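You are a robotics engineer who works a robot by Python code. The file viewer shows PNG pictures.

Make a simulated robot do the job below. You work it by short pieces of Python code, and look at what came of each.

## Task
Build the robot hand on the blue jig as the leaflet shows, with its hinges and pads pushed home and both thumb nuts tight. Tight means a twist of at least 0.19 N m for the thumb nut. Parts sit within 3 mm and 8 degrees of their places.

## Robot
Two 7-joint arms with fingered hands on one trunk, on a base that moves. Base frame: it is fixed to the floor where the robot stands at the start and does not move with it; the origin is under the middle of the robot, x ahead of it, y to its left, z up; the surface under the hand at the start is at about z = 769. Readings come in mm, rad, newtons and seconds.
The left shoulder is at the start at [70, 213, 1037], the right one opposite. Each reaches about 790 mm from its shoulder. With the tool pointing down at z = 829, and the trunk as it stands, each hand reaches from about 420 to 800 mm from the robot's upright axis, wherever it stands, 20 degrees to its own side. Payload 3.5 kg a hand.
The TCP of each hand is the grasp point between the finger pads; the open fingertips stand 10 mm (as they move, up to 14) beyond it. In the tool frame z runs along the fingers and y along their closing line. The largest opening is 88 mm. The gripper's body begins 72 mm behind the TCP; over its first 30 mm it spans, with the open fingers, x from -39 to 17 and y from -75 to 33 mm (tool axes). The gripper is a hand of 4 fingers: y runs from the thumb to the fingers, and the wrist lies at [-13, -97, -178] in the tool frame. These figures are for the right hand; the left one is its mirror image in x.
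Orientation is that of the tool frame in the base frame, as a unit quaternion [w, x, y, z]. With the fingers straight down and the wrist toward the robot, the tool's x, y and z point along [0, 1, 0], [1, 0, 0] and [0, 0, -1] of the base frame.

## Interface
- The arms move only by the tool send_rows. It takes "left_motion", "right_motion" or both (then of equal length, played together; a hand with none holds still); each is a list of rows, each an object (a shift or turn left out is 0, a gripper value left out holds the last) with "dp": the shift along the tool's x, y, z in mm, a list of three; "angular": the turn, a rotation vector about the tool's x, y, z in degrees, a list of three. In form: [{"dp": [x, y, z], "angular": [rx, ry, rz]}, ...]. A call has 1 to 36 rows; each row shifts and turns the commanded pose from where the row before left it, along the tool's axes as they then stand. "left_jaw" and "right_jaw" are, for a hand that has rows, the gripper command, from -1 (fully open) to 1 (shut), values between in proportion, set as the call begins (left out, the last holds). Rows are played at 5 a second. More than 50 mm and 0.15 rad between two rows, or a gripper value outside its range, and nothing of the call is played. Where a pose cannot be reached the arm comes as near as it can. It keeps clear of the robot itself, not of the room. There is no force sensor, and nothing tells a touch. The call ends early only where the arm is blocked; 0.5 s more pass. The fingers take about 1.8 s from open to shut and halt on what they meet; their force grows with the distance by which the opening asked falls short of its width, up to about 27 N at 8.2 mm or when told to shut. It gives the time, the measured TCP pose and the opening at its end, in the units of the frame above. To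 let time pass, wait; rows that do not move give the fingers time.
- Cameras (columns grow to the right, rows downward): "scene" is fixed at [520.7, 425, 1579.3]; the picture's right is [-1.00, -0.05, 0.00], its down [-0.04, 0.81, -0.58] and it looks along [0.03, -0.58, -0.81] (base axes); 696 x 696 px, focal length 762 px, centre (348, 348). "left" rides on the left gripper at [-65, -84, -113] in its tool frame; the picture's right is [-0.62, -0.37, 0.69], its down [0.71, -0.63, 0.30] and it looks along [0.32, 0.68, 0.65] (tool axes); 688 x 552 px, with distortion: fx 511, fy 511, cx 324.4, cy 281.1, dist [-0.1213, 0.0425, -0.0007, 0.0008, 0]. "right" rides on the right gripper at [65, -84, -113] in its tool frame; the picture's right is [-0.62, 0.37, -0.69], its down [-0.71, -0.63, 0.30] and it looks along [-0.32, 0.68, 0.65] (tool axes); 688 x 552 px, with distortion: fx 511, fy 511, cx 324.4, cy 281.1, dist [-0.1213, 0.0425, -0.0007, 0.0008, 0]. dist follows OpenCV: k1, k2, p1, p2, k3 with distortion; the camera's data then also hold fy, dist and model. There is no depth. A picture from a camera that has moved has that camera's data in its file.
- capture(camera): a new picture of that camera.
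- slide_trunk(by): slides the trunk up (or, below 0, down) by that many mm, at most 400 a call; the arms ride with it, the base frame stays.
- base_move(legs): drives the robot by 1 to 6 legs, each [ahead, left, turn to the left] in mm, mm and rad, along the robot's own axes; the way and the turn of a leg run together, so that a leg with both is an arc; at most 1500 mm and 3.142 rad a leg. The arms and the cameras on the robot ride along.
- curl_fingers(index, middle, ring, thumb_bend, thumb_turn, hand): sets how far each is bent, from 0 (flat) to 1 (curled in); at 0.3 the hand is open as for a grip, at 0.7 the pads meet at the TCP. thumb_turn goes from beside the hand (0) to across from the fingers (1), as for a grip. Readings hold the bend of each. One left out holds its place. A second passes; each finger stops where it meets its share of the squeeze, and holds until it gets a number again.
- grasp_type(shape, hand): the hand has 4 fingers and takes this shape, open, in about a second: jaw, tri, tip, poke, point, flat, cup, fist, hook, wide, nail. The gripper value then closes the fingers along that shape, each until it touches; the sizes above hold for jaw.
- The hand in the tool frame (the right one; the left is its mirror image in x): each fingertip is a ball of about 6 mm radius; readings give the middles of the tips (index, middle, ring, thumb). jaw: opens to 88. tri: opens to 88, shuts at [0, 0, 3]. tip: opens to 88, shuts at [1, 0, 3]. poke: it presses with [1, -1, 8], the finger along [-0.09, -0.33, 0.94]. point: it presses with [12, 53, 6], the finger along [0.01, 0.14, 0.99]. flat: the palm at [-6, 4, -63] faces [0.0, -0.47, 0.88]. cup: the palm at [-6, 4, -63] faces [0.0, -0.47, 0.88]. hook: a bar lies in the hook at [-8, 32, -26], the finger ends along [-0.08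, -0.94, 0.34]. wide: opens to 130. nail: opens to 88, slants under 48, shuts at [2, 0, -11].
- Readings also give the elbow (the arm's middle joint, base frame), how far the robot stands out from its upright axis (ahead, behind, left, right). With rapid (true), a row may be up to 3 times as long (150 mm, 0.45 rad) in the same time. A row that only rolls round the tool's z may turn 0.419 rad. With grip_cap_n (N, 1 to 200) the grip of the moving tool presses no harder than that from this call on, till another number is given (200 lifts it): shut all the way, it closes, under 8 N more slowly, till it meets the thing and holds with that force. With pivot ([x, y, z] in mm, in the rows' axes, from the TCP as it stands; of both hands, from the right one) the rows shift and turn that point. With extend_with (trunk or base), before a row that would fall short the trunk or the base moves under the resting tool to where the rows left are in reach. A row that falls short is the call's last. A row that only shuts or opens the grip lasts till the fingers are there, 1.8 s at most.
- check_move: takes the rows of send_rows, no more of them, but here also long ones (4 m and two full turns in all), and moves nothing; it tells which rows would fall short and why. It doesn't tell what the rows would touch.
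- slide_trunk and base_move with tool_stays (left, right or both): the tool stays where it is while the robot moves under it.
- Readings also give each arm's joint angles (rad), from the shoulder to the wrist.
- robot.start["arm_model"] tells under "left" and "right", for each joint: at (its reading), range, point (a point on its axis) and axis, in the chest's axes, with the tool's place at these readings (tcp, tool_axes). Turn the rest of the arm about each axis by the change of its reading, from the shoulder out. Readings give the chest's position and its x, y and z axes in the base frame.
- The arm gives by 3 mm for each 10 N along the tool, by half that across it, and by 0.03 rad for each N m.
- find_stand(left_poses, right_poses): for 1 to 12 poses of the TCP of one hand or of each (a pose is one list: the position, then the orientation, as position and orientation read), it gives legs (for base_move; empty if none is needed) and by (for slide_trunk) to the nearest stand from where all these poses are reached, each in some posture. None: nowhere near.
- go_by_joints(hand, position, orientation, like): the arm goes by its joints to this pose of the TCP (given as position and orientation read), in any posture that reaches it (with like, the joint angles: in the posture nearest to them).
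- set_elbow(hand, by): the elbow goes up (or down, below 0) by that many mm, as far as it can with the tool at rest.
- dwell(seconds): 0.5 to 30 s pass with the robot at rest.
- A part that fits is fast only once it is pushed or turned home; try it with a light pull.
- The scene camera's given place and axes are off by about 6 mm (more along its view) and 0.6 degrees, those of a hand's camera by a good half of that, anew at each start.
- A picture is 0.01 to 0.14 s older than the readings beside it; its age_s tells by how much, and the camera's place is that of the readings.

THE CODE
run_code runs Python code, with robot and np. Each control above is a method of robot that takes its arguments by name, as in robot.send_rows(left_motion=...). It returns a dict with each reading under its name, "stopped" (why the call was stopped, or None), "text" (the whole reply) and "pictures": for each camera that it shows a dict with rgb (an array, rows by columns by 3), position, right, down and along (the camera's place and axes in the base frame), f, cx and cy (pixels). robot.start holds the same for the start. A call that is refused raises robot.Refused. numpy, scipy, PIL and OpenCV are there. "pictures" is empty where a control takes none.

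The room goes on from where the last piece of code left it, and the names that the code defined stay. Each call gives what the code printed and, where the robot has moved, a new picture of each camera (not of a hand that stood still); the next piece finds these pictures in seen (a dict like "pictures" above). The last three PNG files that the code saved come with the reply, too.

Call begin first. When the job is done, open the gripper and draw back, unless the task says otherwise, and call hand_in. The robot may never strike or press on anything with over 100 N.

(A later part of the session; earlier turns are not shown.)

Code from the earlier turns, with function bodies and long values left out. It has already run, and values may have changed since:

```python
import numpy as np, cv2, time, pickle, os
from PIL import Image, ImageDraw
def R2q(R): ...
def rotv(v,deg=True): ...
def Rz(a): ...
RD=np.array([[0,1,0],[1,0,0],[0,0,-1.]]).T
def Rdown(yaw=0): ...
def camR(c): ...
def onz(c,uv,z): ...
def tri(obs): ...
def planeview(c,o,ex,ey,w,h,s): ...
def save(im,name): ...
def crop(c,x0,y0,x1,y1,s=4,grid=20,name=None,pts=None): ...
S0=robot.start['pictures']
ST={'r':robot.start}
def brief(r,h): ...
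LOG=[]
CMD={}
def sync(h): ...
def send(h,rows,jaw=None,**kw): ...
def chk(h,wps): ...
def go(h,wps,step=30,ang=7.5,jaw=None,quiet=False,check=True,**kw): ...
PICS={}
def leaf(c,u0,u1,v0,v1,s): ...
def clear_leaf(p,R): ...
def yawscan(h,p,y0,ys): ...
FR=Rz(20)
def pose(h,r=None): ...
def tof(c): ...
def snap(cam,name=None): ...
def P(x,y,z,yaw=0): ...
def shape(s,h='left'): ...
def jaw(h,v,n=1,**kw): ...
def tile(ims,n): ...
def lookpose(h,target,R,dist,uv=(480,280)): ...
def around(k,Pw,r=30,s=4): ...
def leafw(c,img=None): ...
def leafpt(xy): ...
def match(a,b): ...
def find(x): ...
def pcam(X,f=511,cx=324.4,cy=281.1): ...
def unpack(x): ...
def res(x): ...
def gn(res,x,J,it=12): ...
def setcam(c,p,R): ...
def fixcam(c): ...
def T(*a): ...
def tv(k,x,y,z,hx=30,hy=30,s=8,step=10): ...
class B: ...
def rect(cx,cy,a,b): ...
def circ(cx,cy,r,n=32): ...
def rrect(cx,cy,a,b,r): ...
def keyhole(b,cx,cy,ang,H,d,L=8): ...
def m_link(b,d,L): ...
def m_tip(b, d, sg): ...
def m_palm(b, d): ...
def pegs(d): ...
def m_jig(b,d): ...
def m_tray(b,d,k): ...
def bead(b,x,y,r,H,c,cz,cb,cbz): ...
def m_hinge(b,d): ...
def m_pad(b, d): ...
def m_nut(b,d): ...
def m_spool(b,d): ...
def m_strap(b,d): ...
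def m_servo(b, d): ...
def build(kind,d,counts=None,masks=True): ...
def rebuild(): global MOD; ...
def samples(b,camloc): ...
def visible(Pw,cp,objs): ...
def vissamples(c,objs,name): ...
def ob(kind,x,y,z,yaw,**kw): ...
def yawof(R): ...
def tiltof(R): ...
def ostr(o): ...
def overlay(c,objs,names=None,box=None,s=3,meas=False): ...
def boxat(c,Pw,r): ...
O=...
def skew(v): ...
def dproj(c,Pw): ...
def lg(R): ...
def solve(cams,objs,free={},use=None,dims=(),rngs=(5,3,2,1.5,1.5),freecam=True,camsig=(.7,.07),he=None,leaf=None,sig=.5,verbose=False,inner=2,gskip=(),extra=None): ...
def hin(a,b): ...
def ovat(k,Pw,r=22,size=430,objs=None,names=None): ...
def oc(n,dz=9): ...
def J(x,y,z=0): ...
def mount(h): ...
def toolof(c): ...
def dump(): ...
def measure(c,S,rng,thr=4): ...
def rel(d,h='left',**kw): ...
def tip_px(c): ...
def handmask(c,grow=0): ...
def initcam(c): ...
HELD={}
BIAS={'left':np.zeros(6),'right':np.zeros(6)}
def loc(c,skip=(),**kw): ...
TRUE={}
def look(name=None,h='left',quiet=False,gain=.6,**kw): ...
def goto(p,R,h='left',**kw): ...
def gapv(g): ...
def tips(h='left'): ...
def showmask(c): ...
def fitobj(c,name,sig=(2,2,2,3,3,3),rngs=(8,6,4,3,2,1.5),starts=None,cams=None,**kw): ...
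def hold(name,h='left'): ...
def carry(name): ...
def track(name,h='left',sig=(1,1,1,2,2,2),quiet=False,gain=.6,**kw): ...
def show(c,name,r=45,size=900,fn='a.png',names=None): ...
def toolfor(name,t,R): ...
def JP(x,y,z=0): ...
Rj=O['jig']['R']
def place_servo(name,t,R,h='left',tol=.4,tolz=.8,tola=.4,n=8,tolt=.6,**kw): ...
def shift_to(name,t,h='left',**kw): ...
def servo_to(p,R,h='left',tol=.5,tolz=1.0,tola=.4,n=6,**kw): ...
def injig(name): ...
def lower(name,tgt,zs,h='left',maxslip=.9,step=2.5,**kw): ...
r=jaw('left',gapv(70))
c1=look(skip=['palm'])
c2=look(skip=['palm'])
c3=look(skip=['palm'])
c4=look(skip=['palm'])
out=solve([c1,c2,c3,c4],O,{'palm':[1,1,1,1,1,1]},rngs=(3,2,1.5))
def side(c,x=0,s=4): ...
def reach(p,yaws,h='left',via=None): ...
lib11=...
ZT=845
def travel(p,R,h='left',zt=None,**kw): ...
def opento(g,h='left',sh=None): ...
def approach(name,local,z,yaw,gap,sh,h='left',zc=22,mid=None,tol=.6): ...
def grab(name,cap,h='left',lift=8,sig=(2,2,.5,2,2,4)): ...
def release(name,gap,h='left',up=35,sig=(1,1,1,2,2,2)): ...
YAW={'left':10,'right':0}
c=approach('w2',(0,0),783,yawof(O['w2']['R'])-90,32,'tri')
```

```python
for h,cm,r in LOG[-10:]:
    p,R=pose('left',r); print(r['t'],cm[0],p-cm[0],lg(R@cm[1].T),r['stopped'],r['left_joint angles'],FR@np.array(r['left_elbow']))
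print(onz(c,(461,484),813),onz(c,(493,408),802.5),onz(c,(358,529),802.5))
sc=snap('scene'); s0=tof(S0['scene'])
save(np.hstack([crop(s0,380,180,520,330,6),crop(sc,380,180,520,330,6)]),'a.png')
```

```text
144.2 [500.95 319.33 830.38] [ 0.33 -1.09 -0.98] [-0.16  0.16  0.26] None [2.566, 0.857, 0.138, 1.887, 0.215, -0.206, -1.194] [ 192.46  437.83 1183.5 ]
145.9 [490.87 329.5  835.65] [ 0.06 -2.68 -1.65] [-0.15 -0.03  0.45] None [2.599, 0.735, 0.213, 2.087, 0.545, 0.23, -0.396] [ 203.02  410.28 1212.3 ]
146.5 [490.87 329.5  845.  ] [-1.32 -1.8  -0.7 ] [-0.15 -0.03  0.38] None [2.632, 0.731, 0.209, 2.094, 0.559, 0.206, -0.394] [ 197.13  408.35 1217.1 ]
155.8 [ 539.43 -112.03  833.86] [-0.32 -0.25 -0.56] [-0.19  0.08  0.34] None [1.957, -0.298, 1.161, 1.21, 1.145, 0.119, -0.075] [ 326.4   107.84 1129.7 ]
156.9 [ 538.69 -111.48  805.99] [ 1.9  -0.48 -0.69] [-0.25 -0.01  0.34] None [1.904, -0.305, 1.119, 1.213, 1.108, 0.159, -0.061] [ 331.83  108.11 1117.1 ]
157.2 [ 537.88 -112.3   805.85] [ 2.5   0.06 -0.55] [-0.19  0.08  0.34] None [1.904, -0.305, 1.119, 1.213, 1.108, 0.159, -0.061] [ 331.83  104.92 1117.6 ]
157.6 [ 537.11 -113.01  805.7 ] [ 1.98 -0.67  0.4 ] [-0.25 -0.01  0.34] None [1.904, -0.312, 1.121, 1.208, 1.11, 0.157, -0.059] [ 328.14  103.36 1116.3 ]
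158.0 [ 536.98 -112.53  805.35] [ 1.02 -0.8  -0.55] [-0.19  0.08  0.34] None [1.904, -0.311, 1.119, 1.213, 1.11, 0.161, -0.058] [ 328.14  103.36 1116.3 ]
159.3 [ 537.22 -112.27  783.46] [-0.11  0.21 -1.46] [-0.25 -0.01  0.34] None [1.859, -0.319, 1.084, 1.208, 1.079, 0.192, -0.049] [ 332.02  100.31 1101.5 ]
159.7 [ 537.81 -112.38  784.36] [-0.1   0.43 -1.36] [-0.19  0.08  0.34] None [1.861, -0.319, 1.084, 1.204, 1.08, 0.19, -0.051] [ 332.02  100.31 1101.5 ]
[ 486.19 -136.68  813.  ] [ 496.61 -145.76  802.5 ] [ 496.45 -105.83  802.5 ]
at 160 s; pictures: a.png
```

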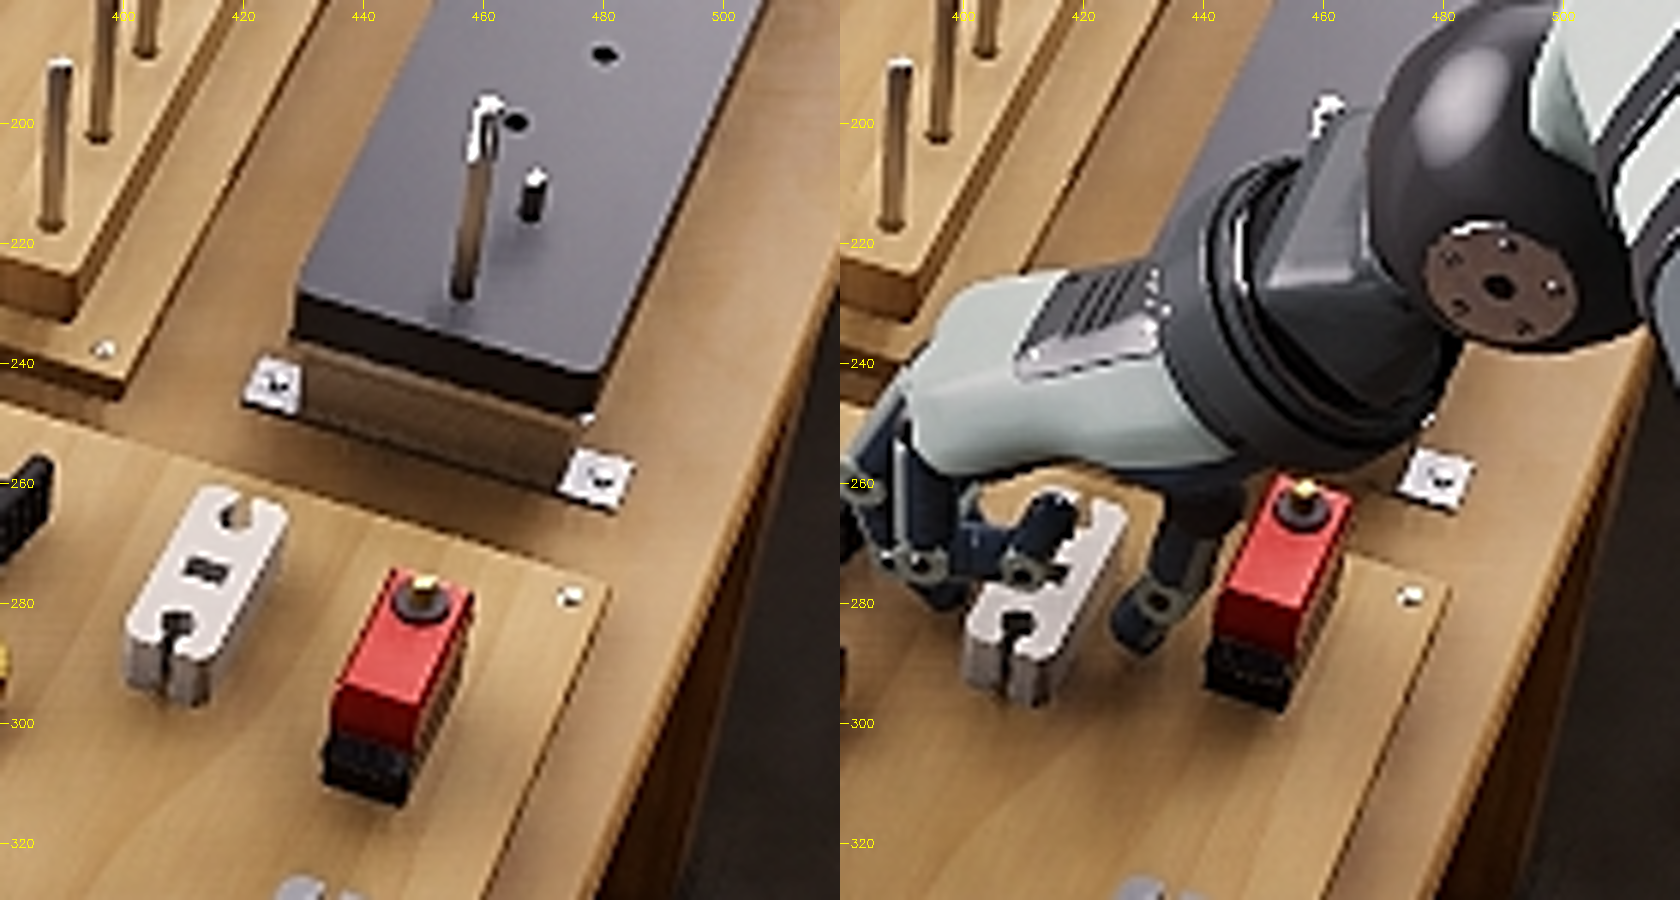

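```python
fs=sorted(os.listdir('pics'),key=lambda f:os.path.getmtime('pics/'+f)); print(len(fs),fs[-16:])
ls=[f for f in fs if 'left' in f and f.endswith('.png')][-9:]
if ls: save(tile([cv2.resize(np.array(Image.open('pics/'+f).convert('RGB')),None,fx=.75,fy=.75) for f in ls],3),'a.png')
print(LOG[-7][2]['text'])
```

```text
388 ['157_left.png', '360_scene.png', '317_scene.png', '001_scene.json', '259_left.png', '255_left.json', '046_right.json', '268_left.png', '000_right.json', '203_left.png', '008_right.png', '161_left.json', '274_left.png', '077_left.json', '120_left.json', '279_left.json']
t: 155.8
left_position: [468.2, -289.9, 833.3]
left_orientation: [0.0, 0.827, 0.562, 0.0]
left_finger_gap: 32.7
left_shape: tri
left_bend: [0.56, 0.56, 0.95, 0.55, 1.0]
left_fingertips: [[-7.3, 22.6, 2.7], [6.3, 22.9, 3.3], [21.3, -5.7, -46.0], [0.0, -23.0, 1.5]]
left_joint angles: [1.957, -0.298, 1.161, 1.21, 1.145, 0.119, -0.075]
left_elbow: [343.6, -10.3, 1129.7]
right_position: [301.5, -504.8, 1049.7]
right_orientation: [0.0, 0.813, 0.582, 0.002]
right_finger_gap: 87.7
right_shape: jaw
right_bend: [0.3, 0.3, 0.3, 0.3, 0.97]
right_fingertips: [[5.6, 49.5, 2.2], [-8.9, 49.6, 3.2], [-23.3, 50.0, 0.3], [0.2, -50.0, 1.0]]
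right_joint angles: [2.859, -0.115, -0.963, 1.887, -0.89, -0.45, -0.162]
right_elbow: [91.1, -244.9, 1312.8]
left joints allow a turn about the tool's z of: [2.094, 0.0]
trunk travel left (down, up): [-599.0, 241.0]
robot x, y, heading: [-1.8, 0.4, -0.326]
stands out: [591.0, 265.0, 278.0, 434.0]
chest position: [1.6, -1.8, 1037.4]
chest axes: [[0.9463, -0.3233, -0.003], [0.3233, 0.9463, 0.0014], [0.0024, -0.0023, 1.0]]
at 160 s; pictures: a.png
```

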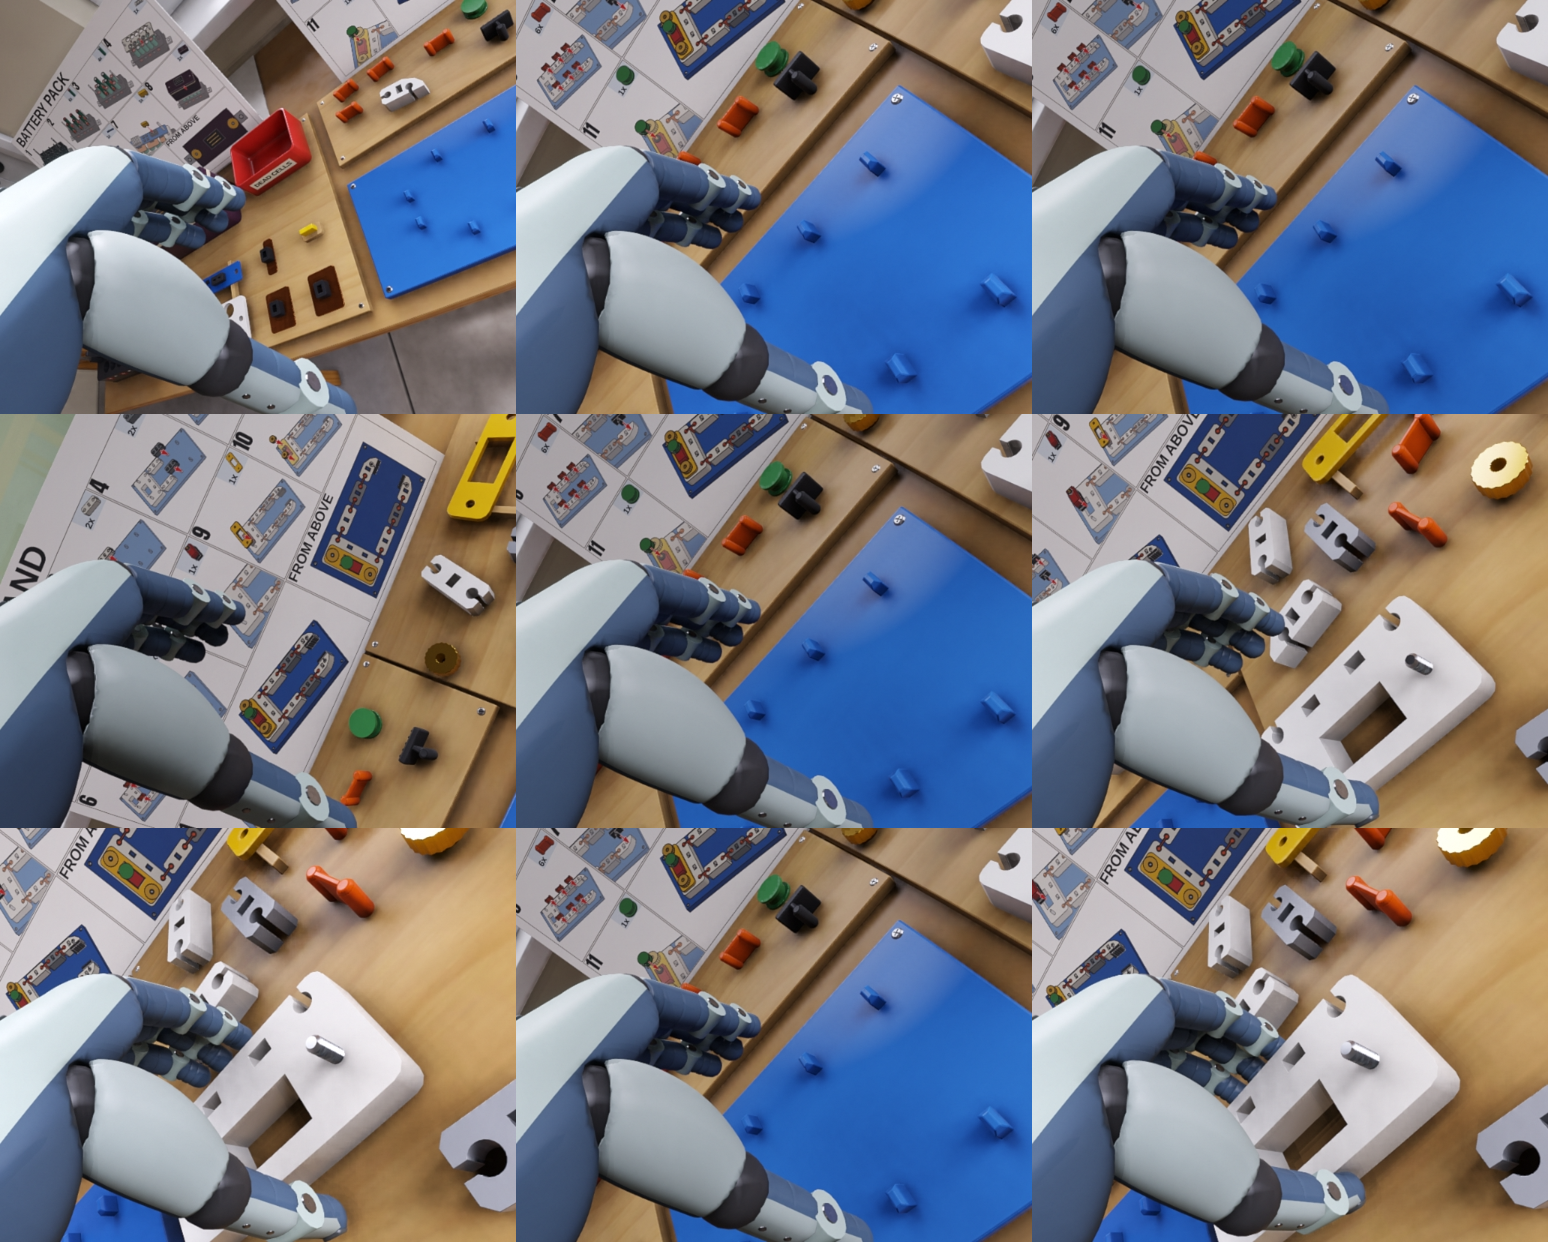

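```python
fs=sorted(os.listdir('pics')); ls=[f for f in fs if 'left' in f and f.endswith('.png')][-9:]; print(ls)
save(tile([cv2.resize(np.array(Image.open('pics/'+f).convert('RGB')),None,fx=.75,fy=.75) for f in ls],3),'a.png')
```

```text
['339_left.png', '345_left.png', '348_left.png', '350_left.png', '352_left.png', '354_left.png', '357_left.png', '359_left.png', '360_left.png']
at 160 s; pictures: a.png
```

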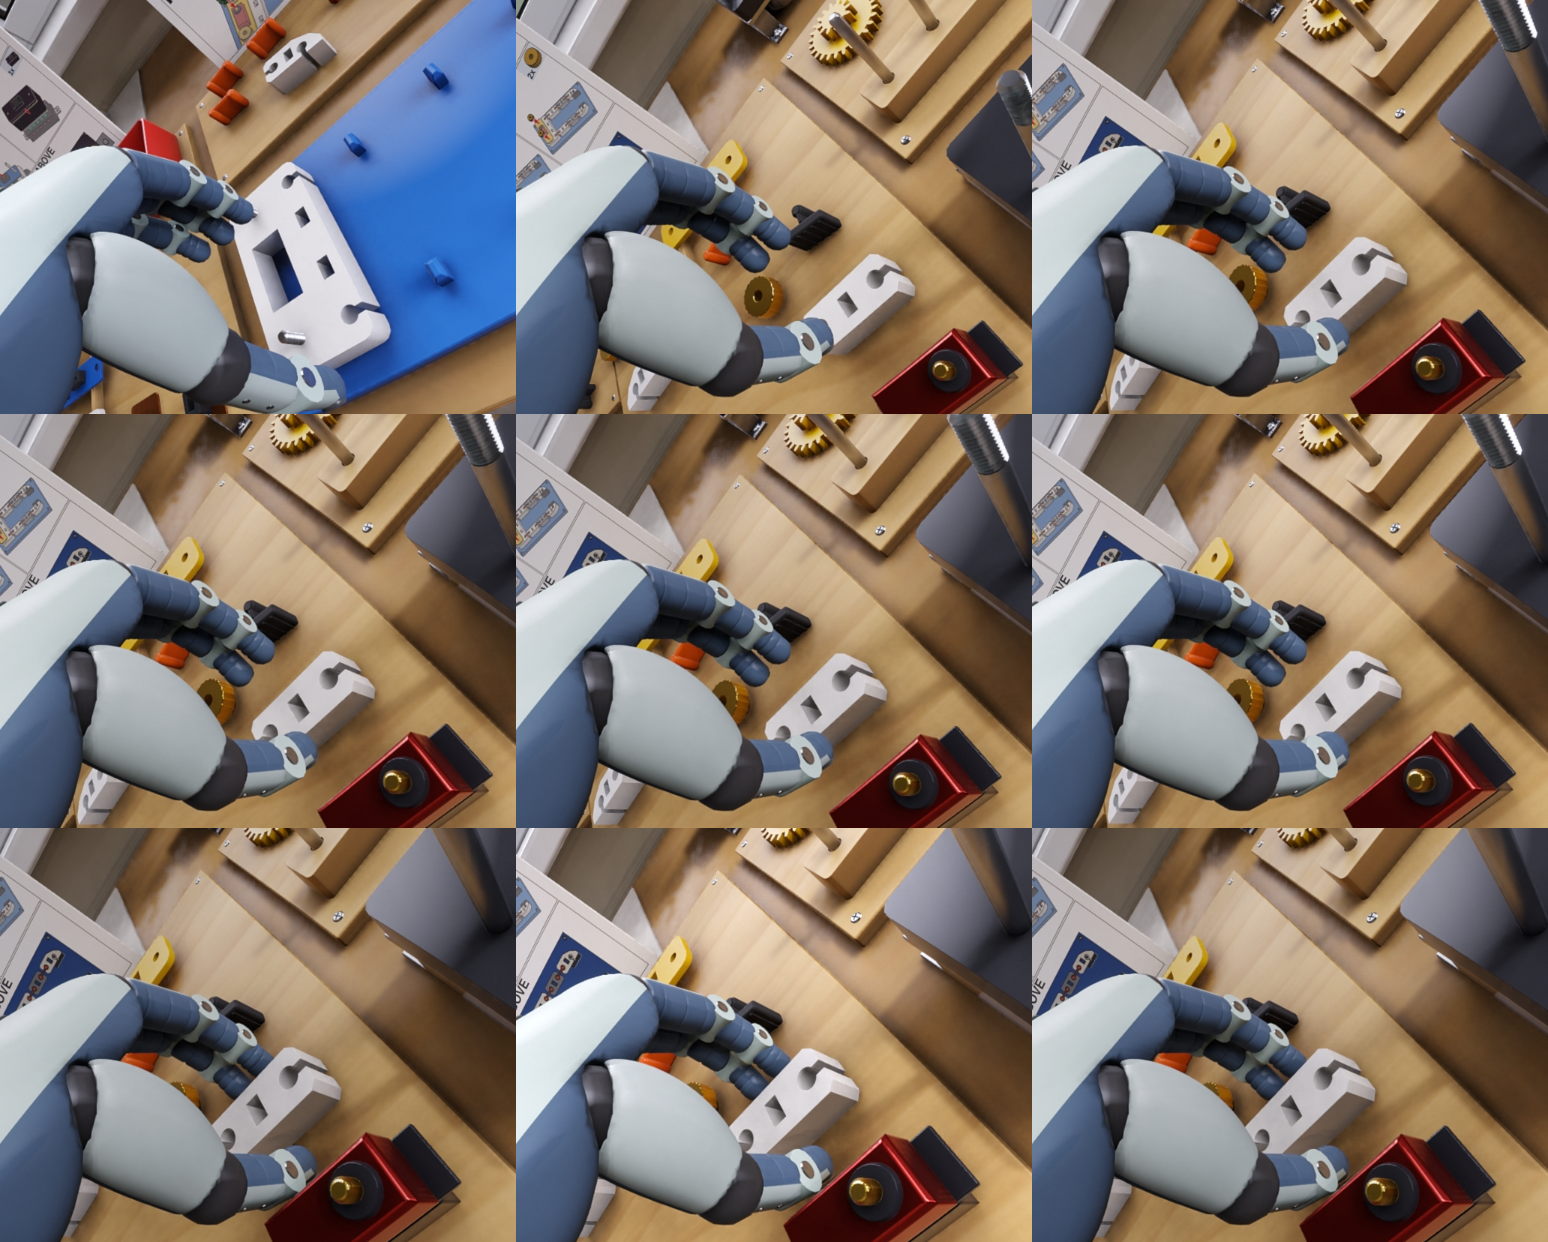

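```python
O['servo']['t']=np.array([486.5,-125.9,770.4]); out=fitobj(c,'servo',(3,3,1,1,1,5)); print(ostr(O['servo']),out['score'])
# the neighbour's stud
c345=dict(c); import json
print(open('pics/345_left.json').read())
j=json.load(open('pics/345_left.json')); 
def fromfile(n,cam='left'):
    j=json.load(open('pics/%s_%s.json'%(n,cam))); j=j.get('camera',j)
    cc=tof({**j,'rgb':np.array(Image.open('pics/%s_%s.png'%(n,cam)).convert('RGB'))}); cc['cam']=cam; cc['raw']=(cc['position'].copy(),camR(cc)); return fixcam(cc)
try:
    a=fromfile('345'); print(tri([(a,(660,108)),(s0,(460.5,198))]))
except Exception as e: print(e)
print(c['position'])
```

```text
[ 486.82 -125.69  770.98] yaw 179.71 tilt [ 0.36 -0.11] (141, 297)
{"position": [366.6, -319.6, 945.5], "right": [-0.572, -0.4405, -0.6919], "down": [-0.3225, 0.8964, -0.304], "along": [0.7542, 0.0494, -0.6548], "f": 511.0, "cx": 324.4, "cy": 281.1, "fy": 511.0, "dist": [-0.1213, 0.0425, -0.0007, 0.0008, 0], "model": "radial", "age_s": 0.015}
(array([ 506.84, -200.61,  856.87]), [array([14.8, 32.8]), array([-2.1, -3.9])])
[ 458.79 -173.13  892.41]
at 160 s; pictures: none, as the robot has not moved
```

```python
ZT=875
O['servo']['R']=Rz(179.7); O['servo']['wt']=.3
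c=grab('w2',10); show(c,'w2',40,700)
```

```text
gap 19.1 [[-7.0, 13.4, 2.9], [8.2, 14.1, 2.5], [21.4, -5.5, -49.7], [0.1, -16.3, 2.5]]
   w2 [ 537.29 -111.61  769.03] yaw 88.28 tilt [0.07 0.21] | in hand [ 0.55 -1.27 13.72] slip [-1.13  0.4  -0.1 ] [ 0.05  0.24 -0.13] | fit (166, 0.08) (141, 176) cam (354, 0.15) t-c [ 0.74  0.18 -1.62]
   w2 [ 537.99 -111.09  776.64] yaw 88.03 tilt [-0.47  0.44] | in hand [ 0.39 -1.33 13.74] slip [-0.06 -0.16 -0.02] [-0.55  0.15 -0.33] | fit (164, 0.1) (146, 174) cam (413, 0.16) t-c [ 1.52  0.86 -1.98]
at 162 s; pictures: scene, left, a.png
```

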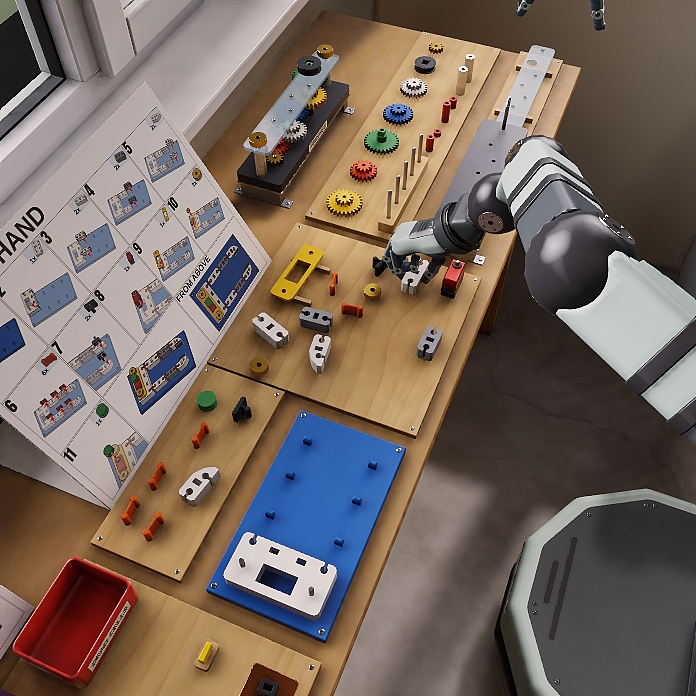

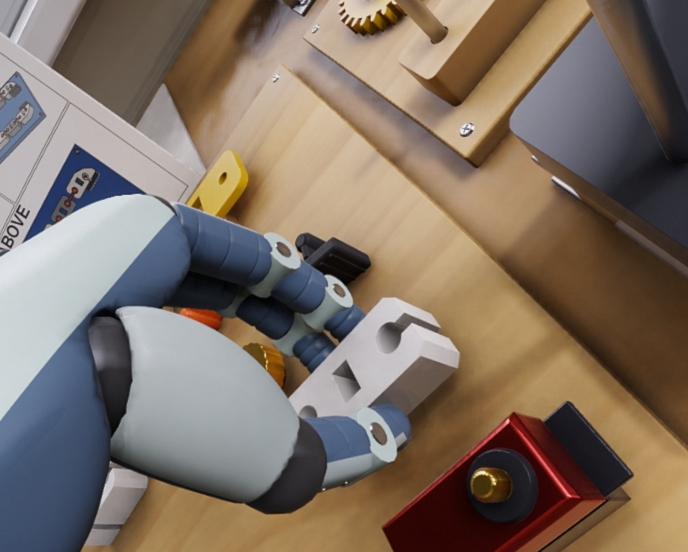

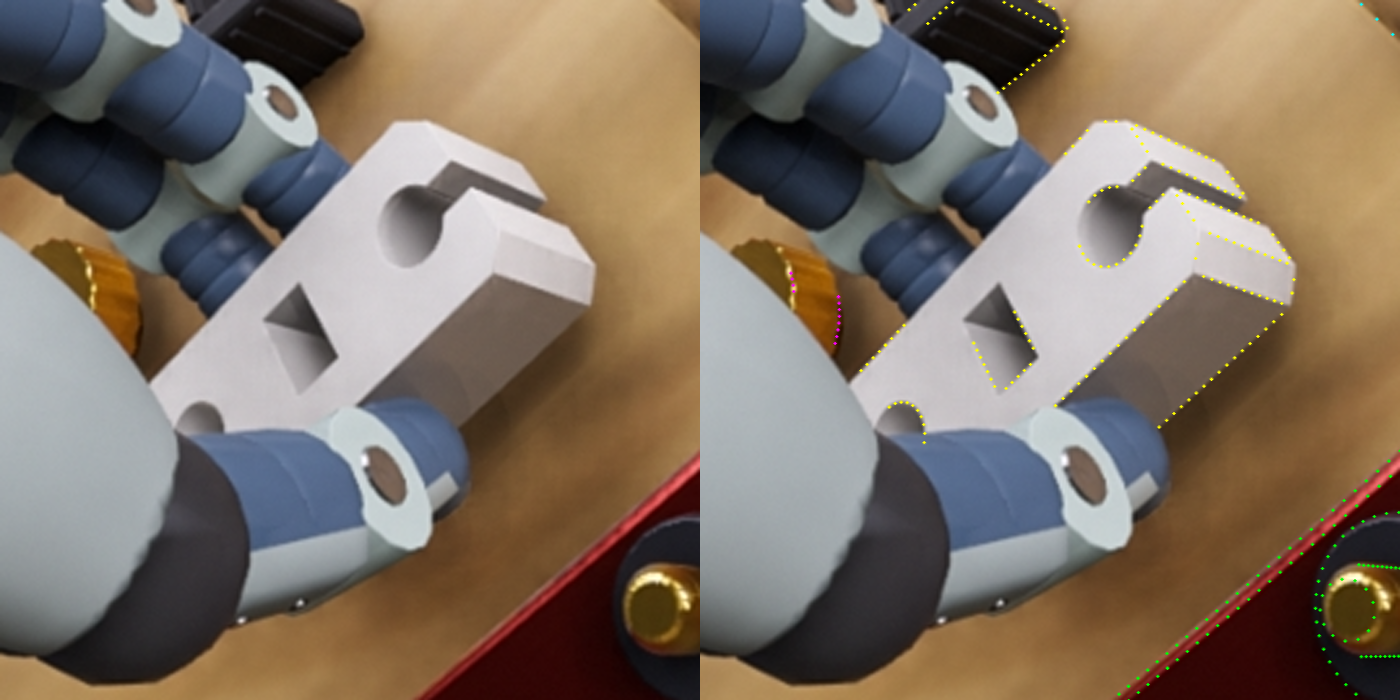

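```python
def bp(p,R): return [float(v) for v in FR.T@np.array(p,float)]+R2q(FR.T@R)
for p,y in [((481,282,786),.6),((565,282,786),.6),((682.5,49,783),68.5),((481,282,786),30)]:
    r=robot.find_stand(right_poses=[bp(p,Rdown(y))]); print(p,y,r['text'][:200])
r=robot.find_stand(left_poses=[bp((682.5,49,783),Rdown(68.5)),bp((565,282,786),Rdown(0.6)),bp((481,282,786),Rdown(0.6))]); print(r['text'][:300])
```

```text
(481, 282, 786) 0.6 legs: [[150.0, 150.0, 0.0]]
by: 100.0
(565, 282, 786) 0.6 legs: [[225.0, 225.0, 0.0]]
by: 0.0
(682.5, 49, 783) 68.5 legs: [[75.0, 75.0, 0.0], [0.0, 0.0, 0.262]]
by: 0.0
(481, 282, 786) 30 legs: [[150.0, 225.0, 0.0]]
by: 0.0
legs: [[150.0, -75.0, 0.0]]
by: 0.0
at 162 s; pictures: scene
```

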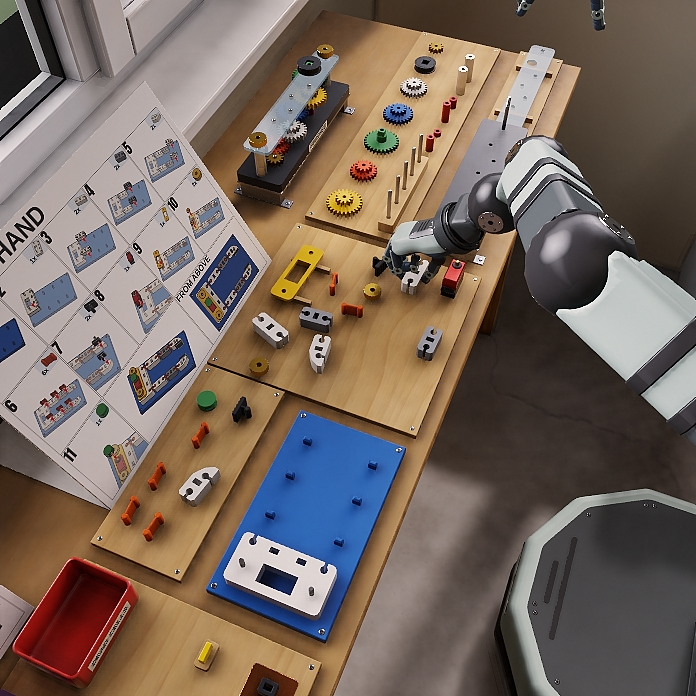

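```python
lib12=r'''
def bring(name,t,Rt,z,h='left',yaw=None,zup=35,**kw):
    p,R=toolfor(name,np.array(t)+[0,0,z+zup],Rt); travel(p,R,h,yaw=yaw); c=track(name,h,gain=1)
    return place_servo(name,np.array(t)+[0,0,z],Rt,h,step=10,**kw)
'''
exec(lib12)
c=bring('w2',JP(41,42),Rj@Rz(180),14)
save(overlay(showmask(c),O,s=2),'a.png')
```

```text
w2 [565.06 281.96 823.42] yaw 90.54 tilt [0.12 0.06] | in hand [ 0.34 -1.37 13.63] slip [-0.04 -0.05  0.11] [-0.12  0.22  0.04] | fit (157, 0.12) (138, 174) cam (1196, 0.21) t-c [ 0.63 -0.59  0.49]
   w2 at [565.5  282.88 785.69] err [-0.24 -0.23 -0.29] [ 0.14  0.11 -0.06] tries 7 in hand [ 0.33 -1.4  13.58] cam (912, 0.22) 0.1
at 172 s; pictures: scene, left, a.png
```

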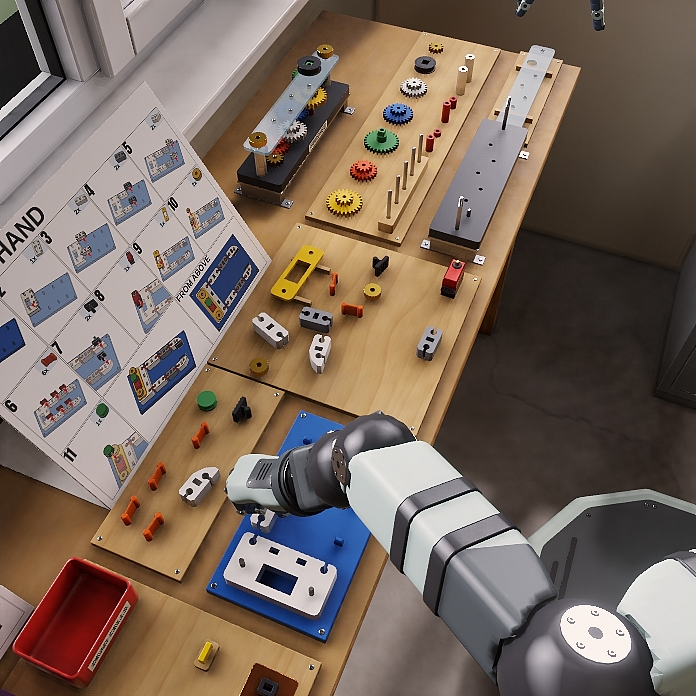

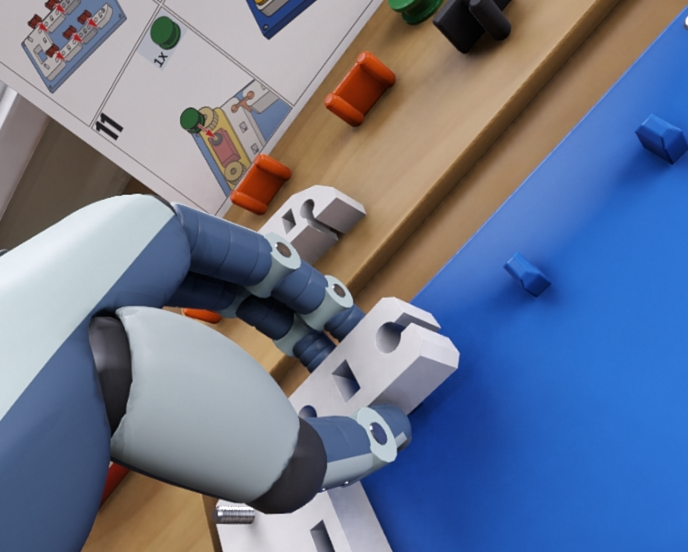

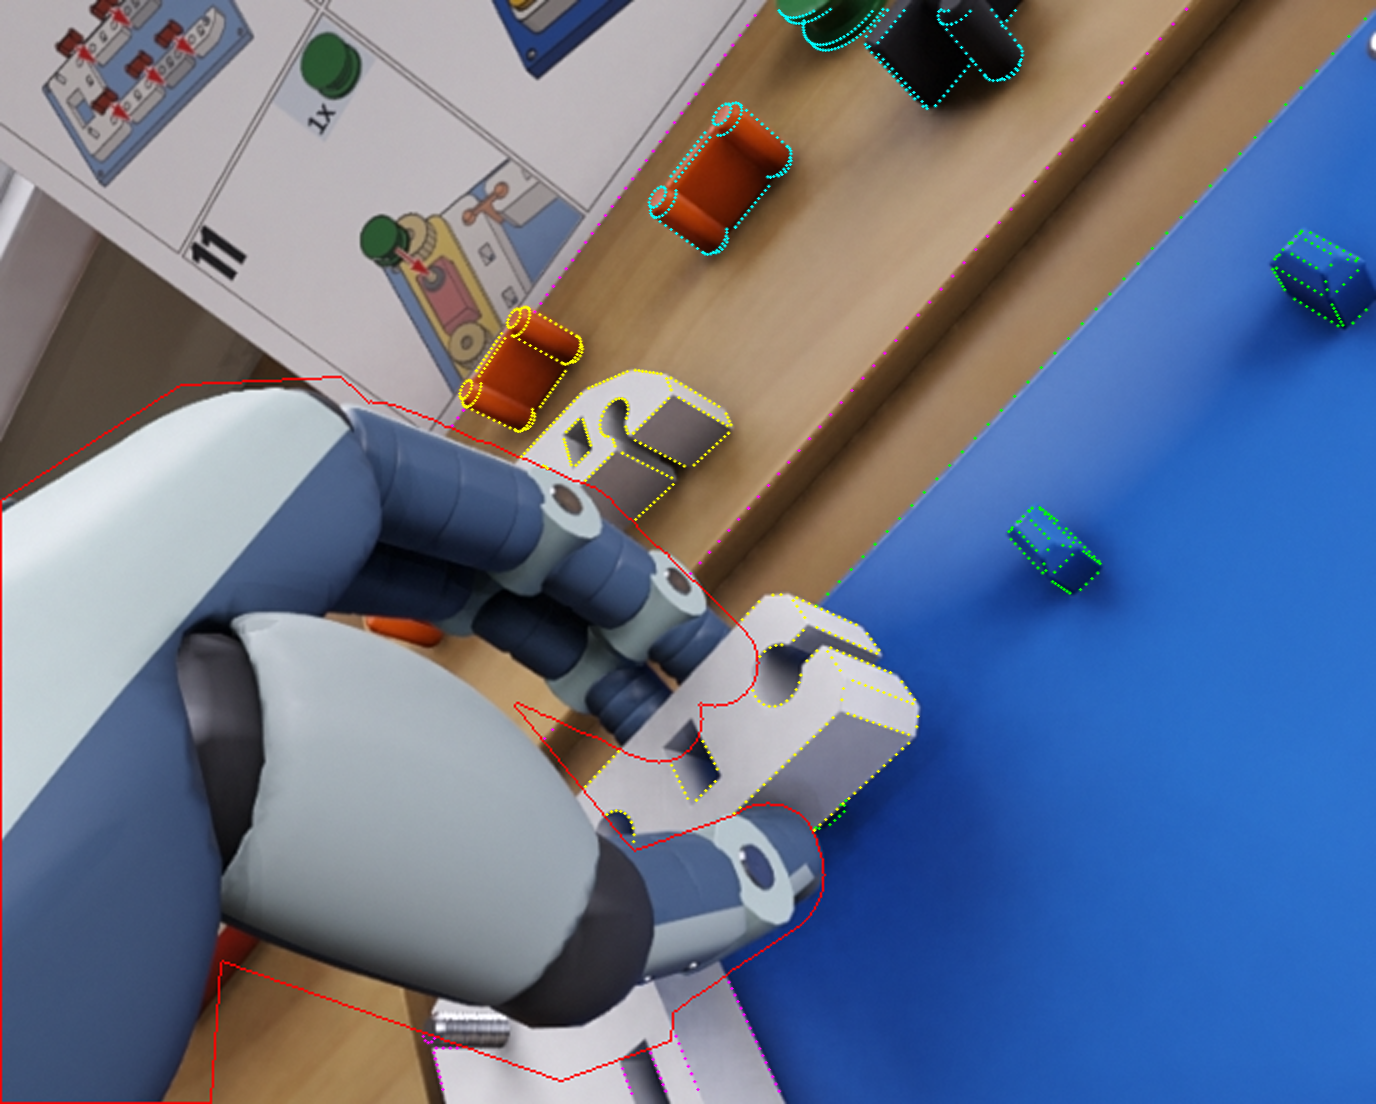

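```python
c,ok=lower('w2',JP(41,42),[9,5,1.5,0])
if ok: c=release('w2',32)
show(c,'w2',45,700)
```

```text
z 9 part-seat [ 0.12 -0.34  9.74] ang [0.13 0.04] 90.51 slip [ 0.01  0.01 -0.01] [-0.   -0.01  0.  ] arm [ 0.1  -0.34  0.75]
   z 5 part-seat [-0.04  0.14  4.8 ] ang [-0.15 -0.03] 90.49 slip [ 0.08 -0.1   0.01] [-0.35 -0.12 -0.03] arm [-0.13  0.23 -0.21]
   z 1.5 part-seat [0.57 0.23 1.41] ang [-0.3   0.26] 90.46 slip [-0.03 -0.17  0.  ] [-0.47  0.13 -0.04] arm [ 0.61  0.39 -0.1 ]
   z 0 part-seat [ 0.36  0.19 -0.09] ang [-0.05  0.53] 90.47 slip [-0.05 -0.3  -0.09] [-0.24  0.43 -0.05] arm [ 0.41  0.48 -0.  ]
  released (array([40.81, 42.3 , -0.16]), array([ -0.15,   0.31, 179.79]))
  after rising (array([40.96, 42.12,  0.17]), array([ -0.11,   0.37, 179.87])) (207, 239)
at 177 s; pictures: scene, left, a.png
```

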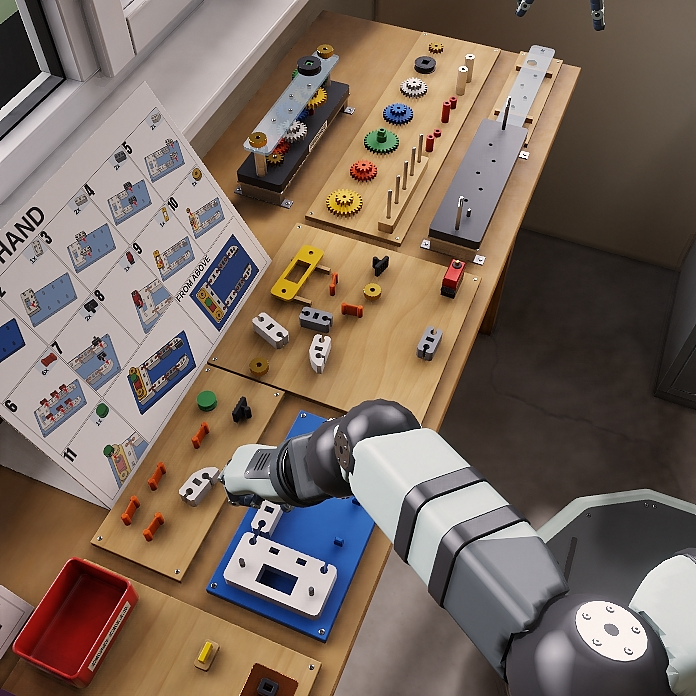

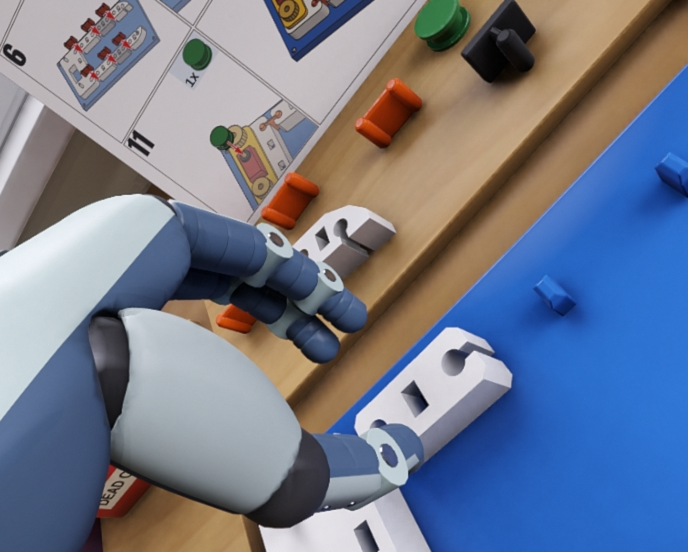

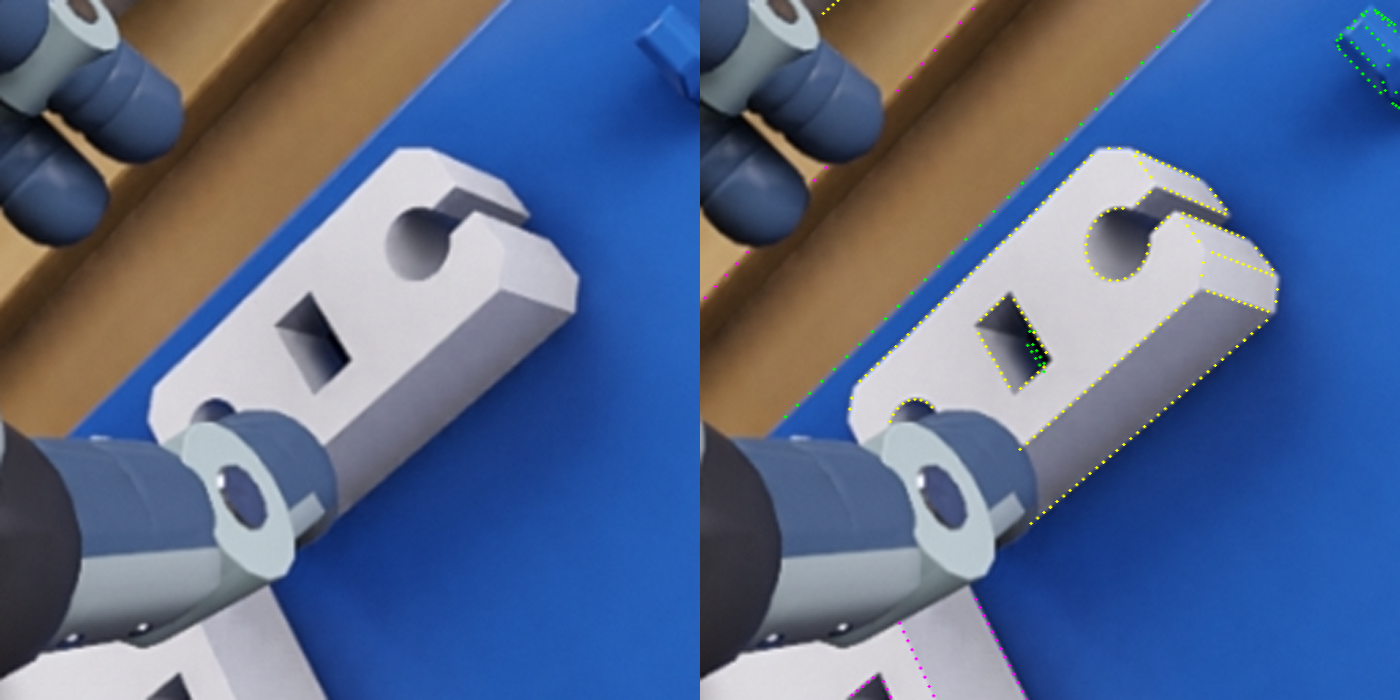

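```python
lib13=r'''
def flat(name,z=None):
    O[name]['R']=Rz(yawof(O[name]['R']))
    if z is not None: O[name]['t'][2]=z
def scores(c,names=None,minn=25):
    out={}
    for k in names or O:
        if k in HELD: continue
        S=vissamples(c,O,k)
        if S is None or len(S['i'])<minn: continue
        measure(c,S,2); out[k]=round(float((S['ok']*np.exp(-.5*(S['off']/.7)**2)).mean()),2)
    return out
def approach(name,local,z,yaw,gap,sh,h='left',zc=22,mid=None,tol=.6,minscore=.4,tilt=None):
    o=O[name]; G=o['t']+o['R']@np.array([local[0],local[1],0.]); G[2]=z; R=Rdown(yaw)
    if tilt is not None: R=R@rotv(tilt)
    if CMD[h][0][2]<ZT-5: rel((0,0,ZT-CMD[h][0][2]),h,step=15)
    opento(gap,h,sh); T=tips(h); f=T[:2].mean(0) if sh=='tri' else T[0]; m=(f+T[3])/2 if mid is None else np.array(mid,float); m[2]=0
    print('  tips',T.tolist(),'gap',ST['r'][h+'_finger_gap']); G=G-R@m
    travel(G+[0,0,50],R,h,yaw=yaw); c=look(h=h,quiet=True,gain=1); sc=scores(c); print('  scores',sc)
    if sc.get(name,0)<minscore: raise RuntimeError('part not where expected')
    servo_to(G+[0,0,zc],R,h,tol=.8,step=12); c=servo_to(G,R,h,tol=tol,tolz=.8,step=6); return c
'''
exec(lib13); open('/workdir/lib13.py','w').write(lib12+lib13)
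flat('w2',O['jig']['t'][2]); dump()
c=approach('w1',(0,0),783,yawof(O['w1']['R']),62,'tri')
show(c,'w1',50,700)
```

```text
tips [[-7.7, 35.8, 4.0], [7.8, 36.9, 3.4], [21.1, -6.3, -45.8], [0.2, -38.4, 2.2]] gap 61.5
  scores {'tipN': 0.87, 'g1': 0.81, 'w1': 0.82, 'strap': 0.93, 'trayB': 0.91}
  at [683.24  49.08 805.1 ] err [-0.14  0.65  0.1 ] [-0.12  0.19  0.04] tries 1 n (950, 0.15)
  at [683.61  48.59 783.02] err [0.23 0.16 0.02] [-0.17  0.22  0.04] tries 3 n (910, 0.2)
at 187 s; pictures: scene, left, a.png
```

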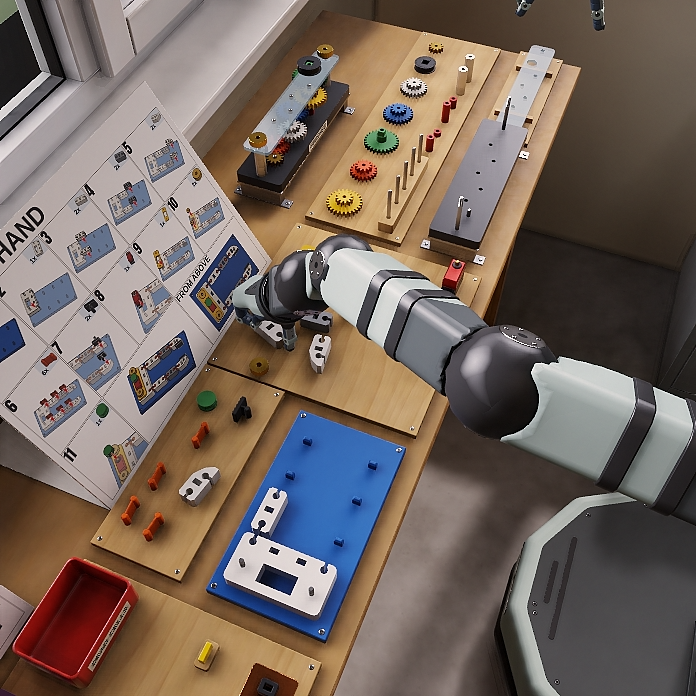

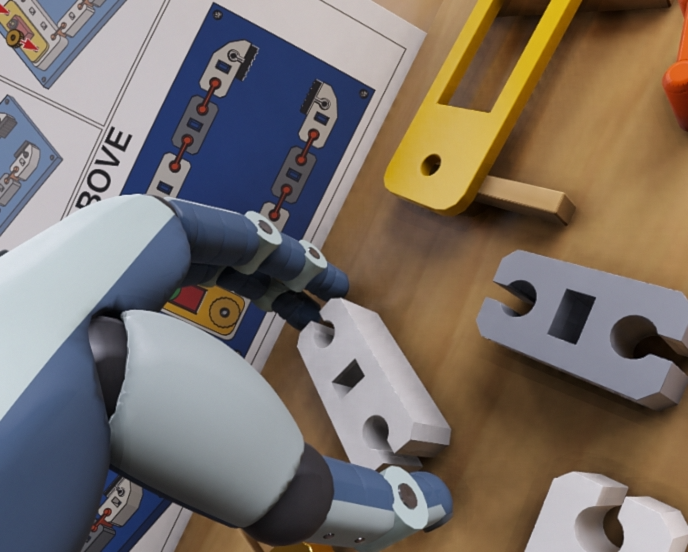

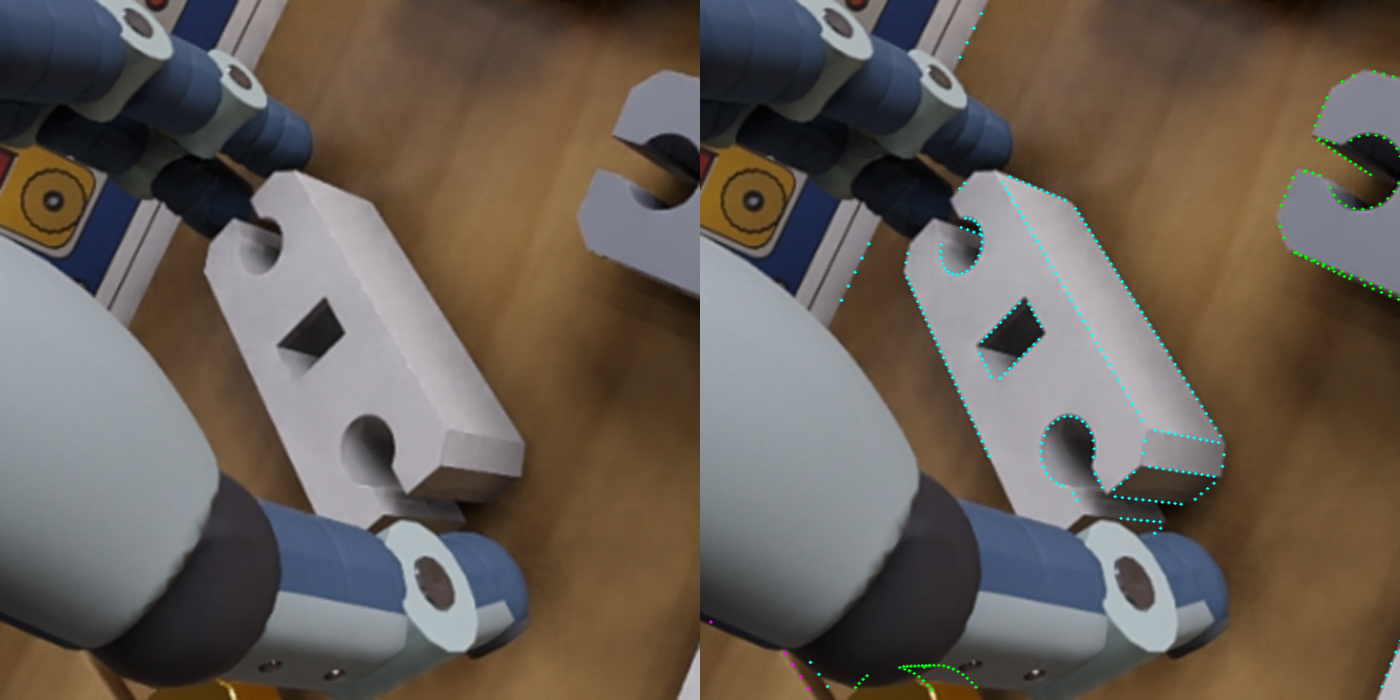

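```python
c=grab('w1',7)
if np.abs(tiltof(O['w1']['R'])).max()<4 and O['w1']['t'][2]>773:
    tgt=np.array([535,60,769.05])
    c=bring('w1',tgt,Rz(-75),6,tol=2,tola=2,tolz=1.5)
    c,ok=lower('w1',tgt,[2,0])
    c=release('w1',62)
show(c,'w1',50,700); print(ostr(O['w1']))
```

```text
gap 50.7 [[-8.7, 30.1, 4.2], [7.0, 31.4, 3.3], [21.1, -6.3, -45.8], [-0.8, -32.7, 1.3]]
   w1 [682.17  49.13 769.1 ] yaw -21.73 tilt [0.03 0.03] | in hand [ 0.2  -1.49 14.1 ] slip [-0.23  0.36 -0.22] [ 0.04  0.07 -0.26] | fit (187, 0.13) (146, 199) cam (879, 0.23) t-c [ 1.71  1.27 -0.97]
   w1 [680.3   50.32 775.56] yaw -22.34 tilt [ 0.16 -0.16] | in hand [ 0.67 -2.65 14.99] slip [-0.91  0.86 -0.89] [ 0.1  -0.17 -0.65] | fit (178, 0.11) (143, 179) cam (736, 0.19) t-c [ 0.75  1.6  -1.63]
   w1 [534.2   58.87 811.87] yaw -73.64 tilt [-0.47  0.52] | in hand [ 0.03 -2.45 15.3 ] slip [-0.56 -0.37 -0.31] [-0.49  0.33  1.28] | fit (161, 0.15) (138, 182) cam (700, 0.2) t-c [0.94 0.71 0.73]
   w1 at [534.55  60.56 773.93] err [-0.45  0.56 -1.12] [0.18 0.41 0.06] tries 2 in hand [ 0.34 -2.58 15.56] cam (658, 0.21) 0.13
   z 2 part-seat [ 0.89 -0.29  2.29] ang [0.28 0.18] -75.38 slip [0.22 0.02 0.01] [ 0.1  -0.25 -0.36] arm [ 0.67 -0.31  0.29]
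   z 0 part-seat [1.15 0.46 0.88] ang [ 0.84 -0.42] -76.66 slip [0.85 0.29 0.18] [ 0.59 -0.8  -1.65] arm [0.29 0.15 0.7 ]
  released (array([262.96,   9.64,  -2.32]), array([-0.47,  0.36, 14.21]))
  after rising (array([263.04,  10.32,  -1.94]), array([-1.38,  0.61, 13.92])) (7, 296)
[536.37  60.75 770.04] yaw -75.49 tilt [0.42 1.45]
at 200 s; pictures: scene, left, a.png
```

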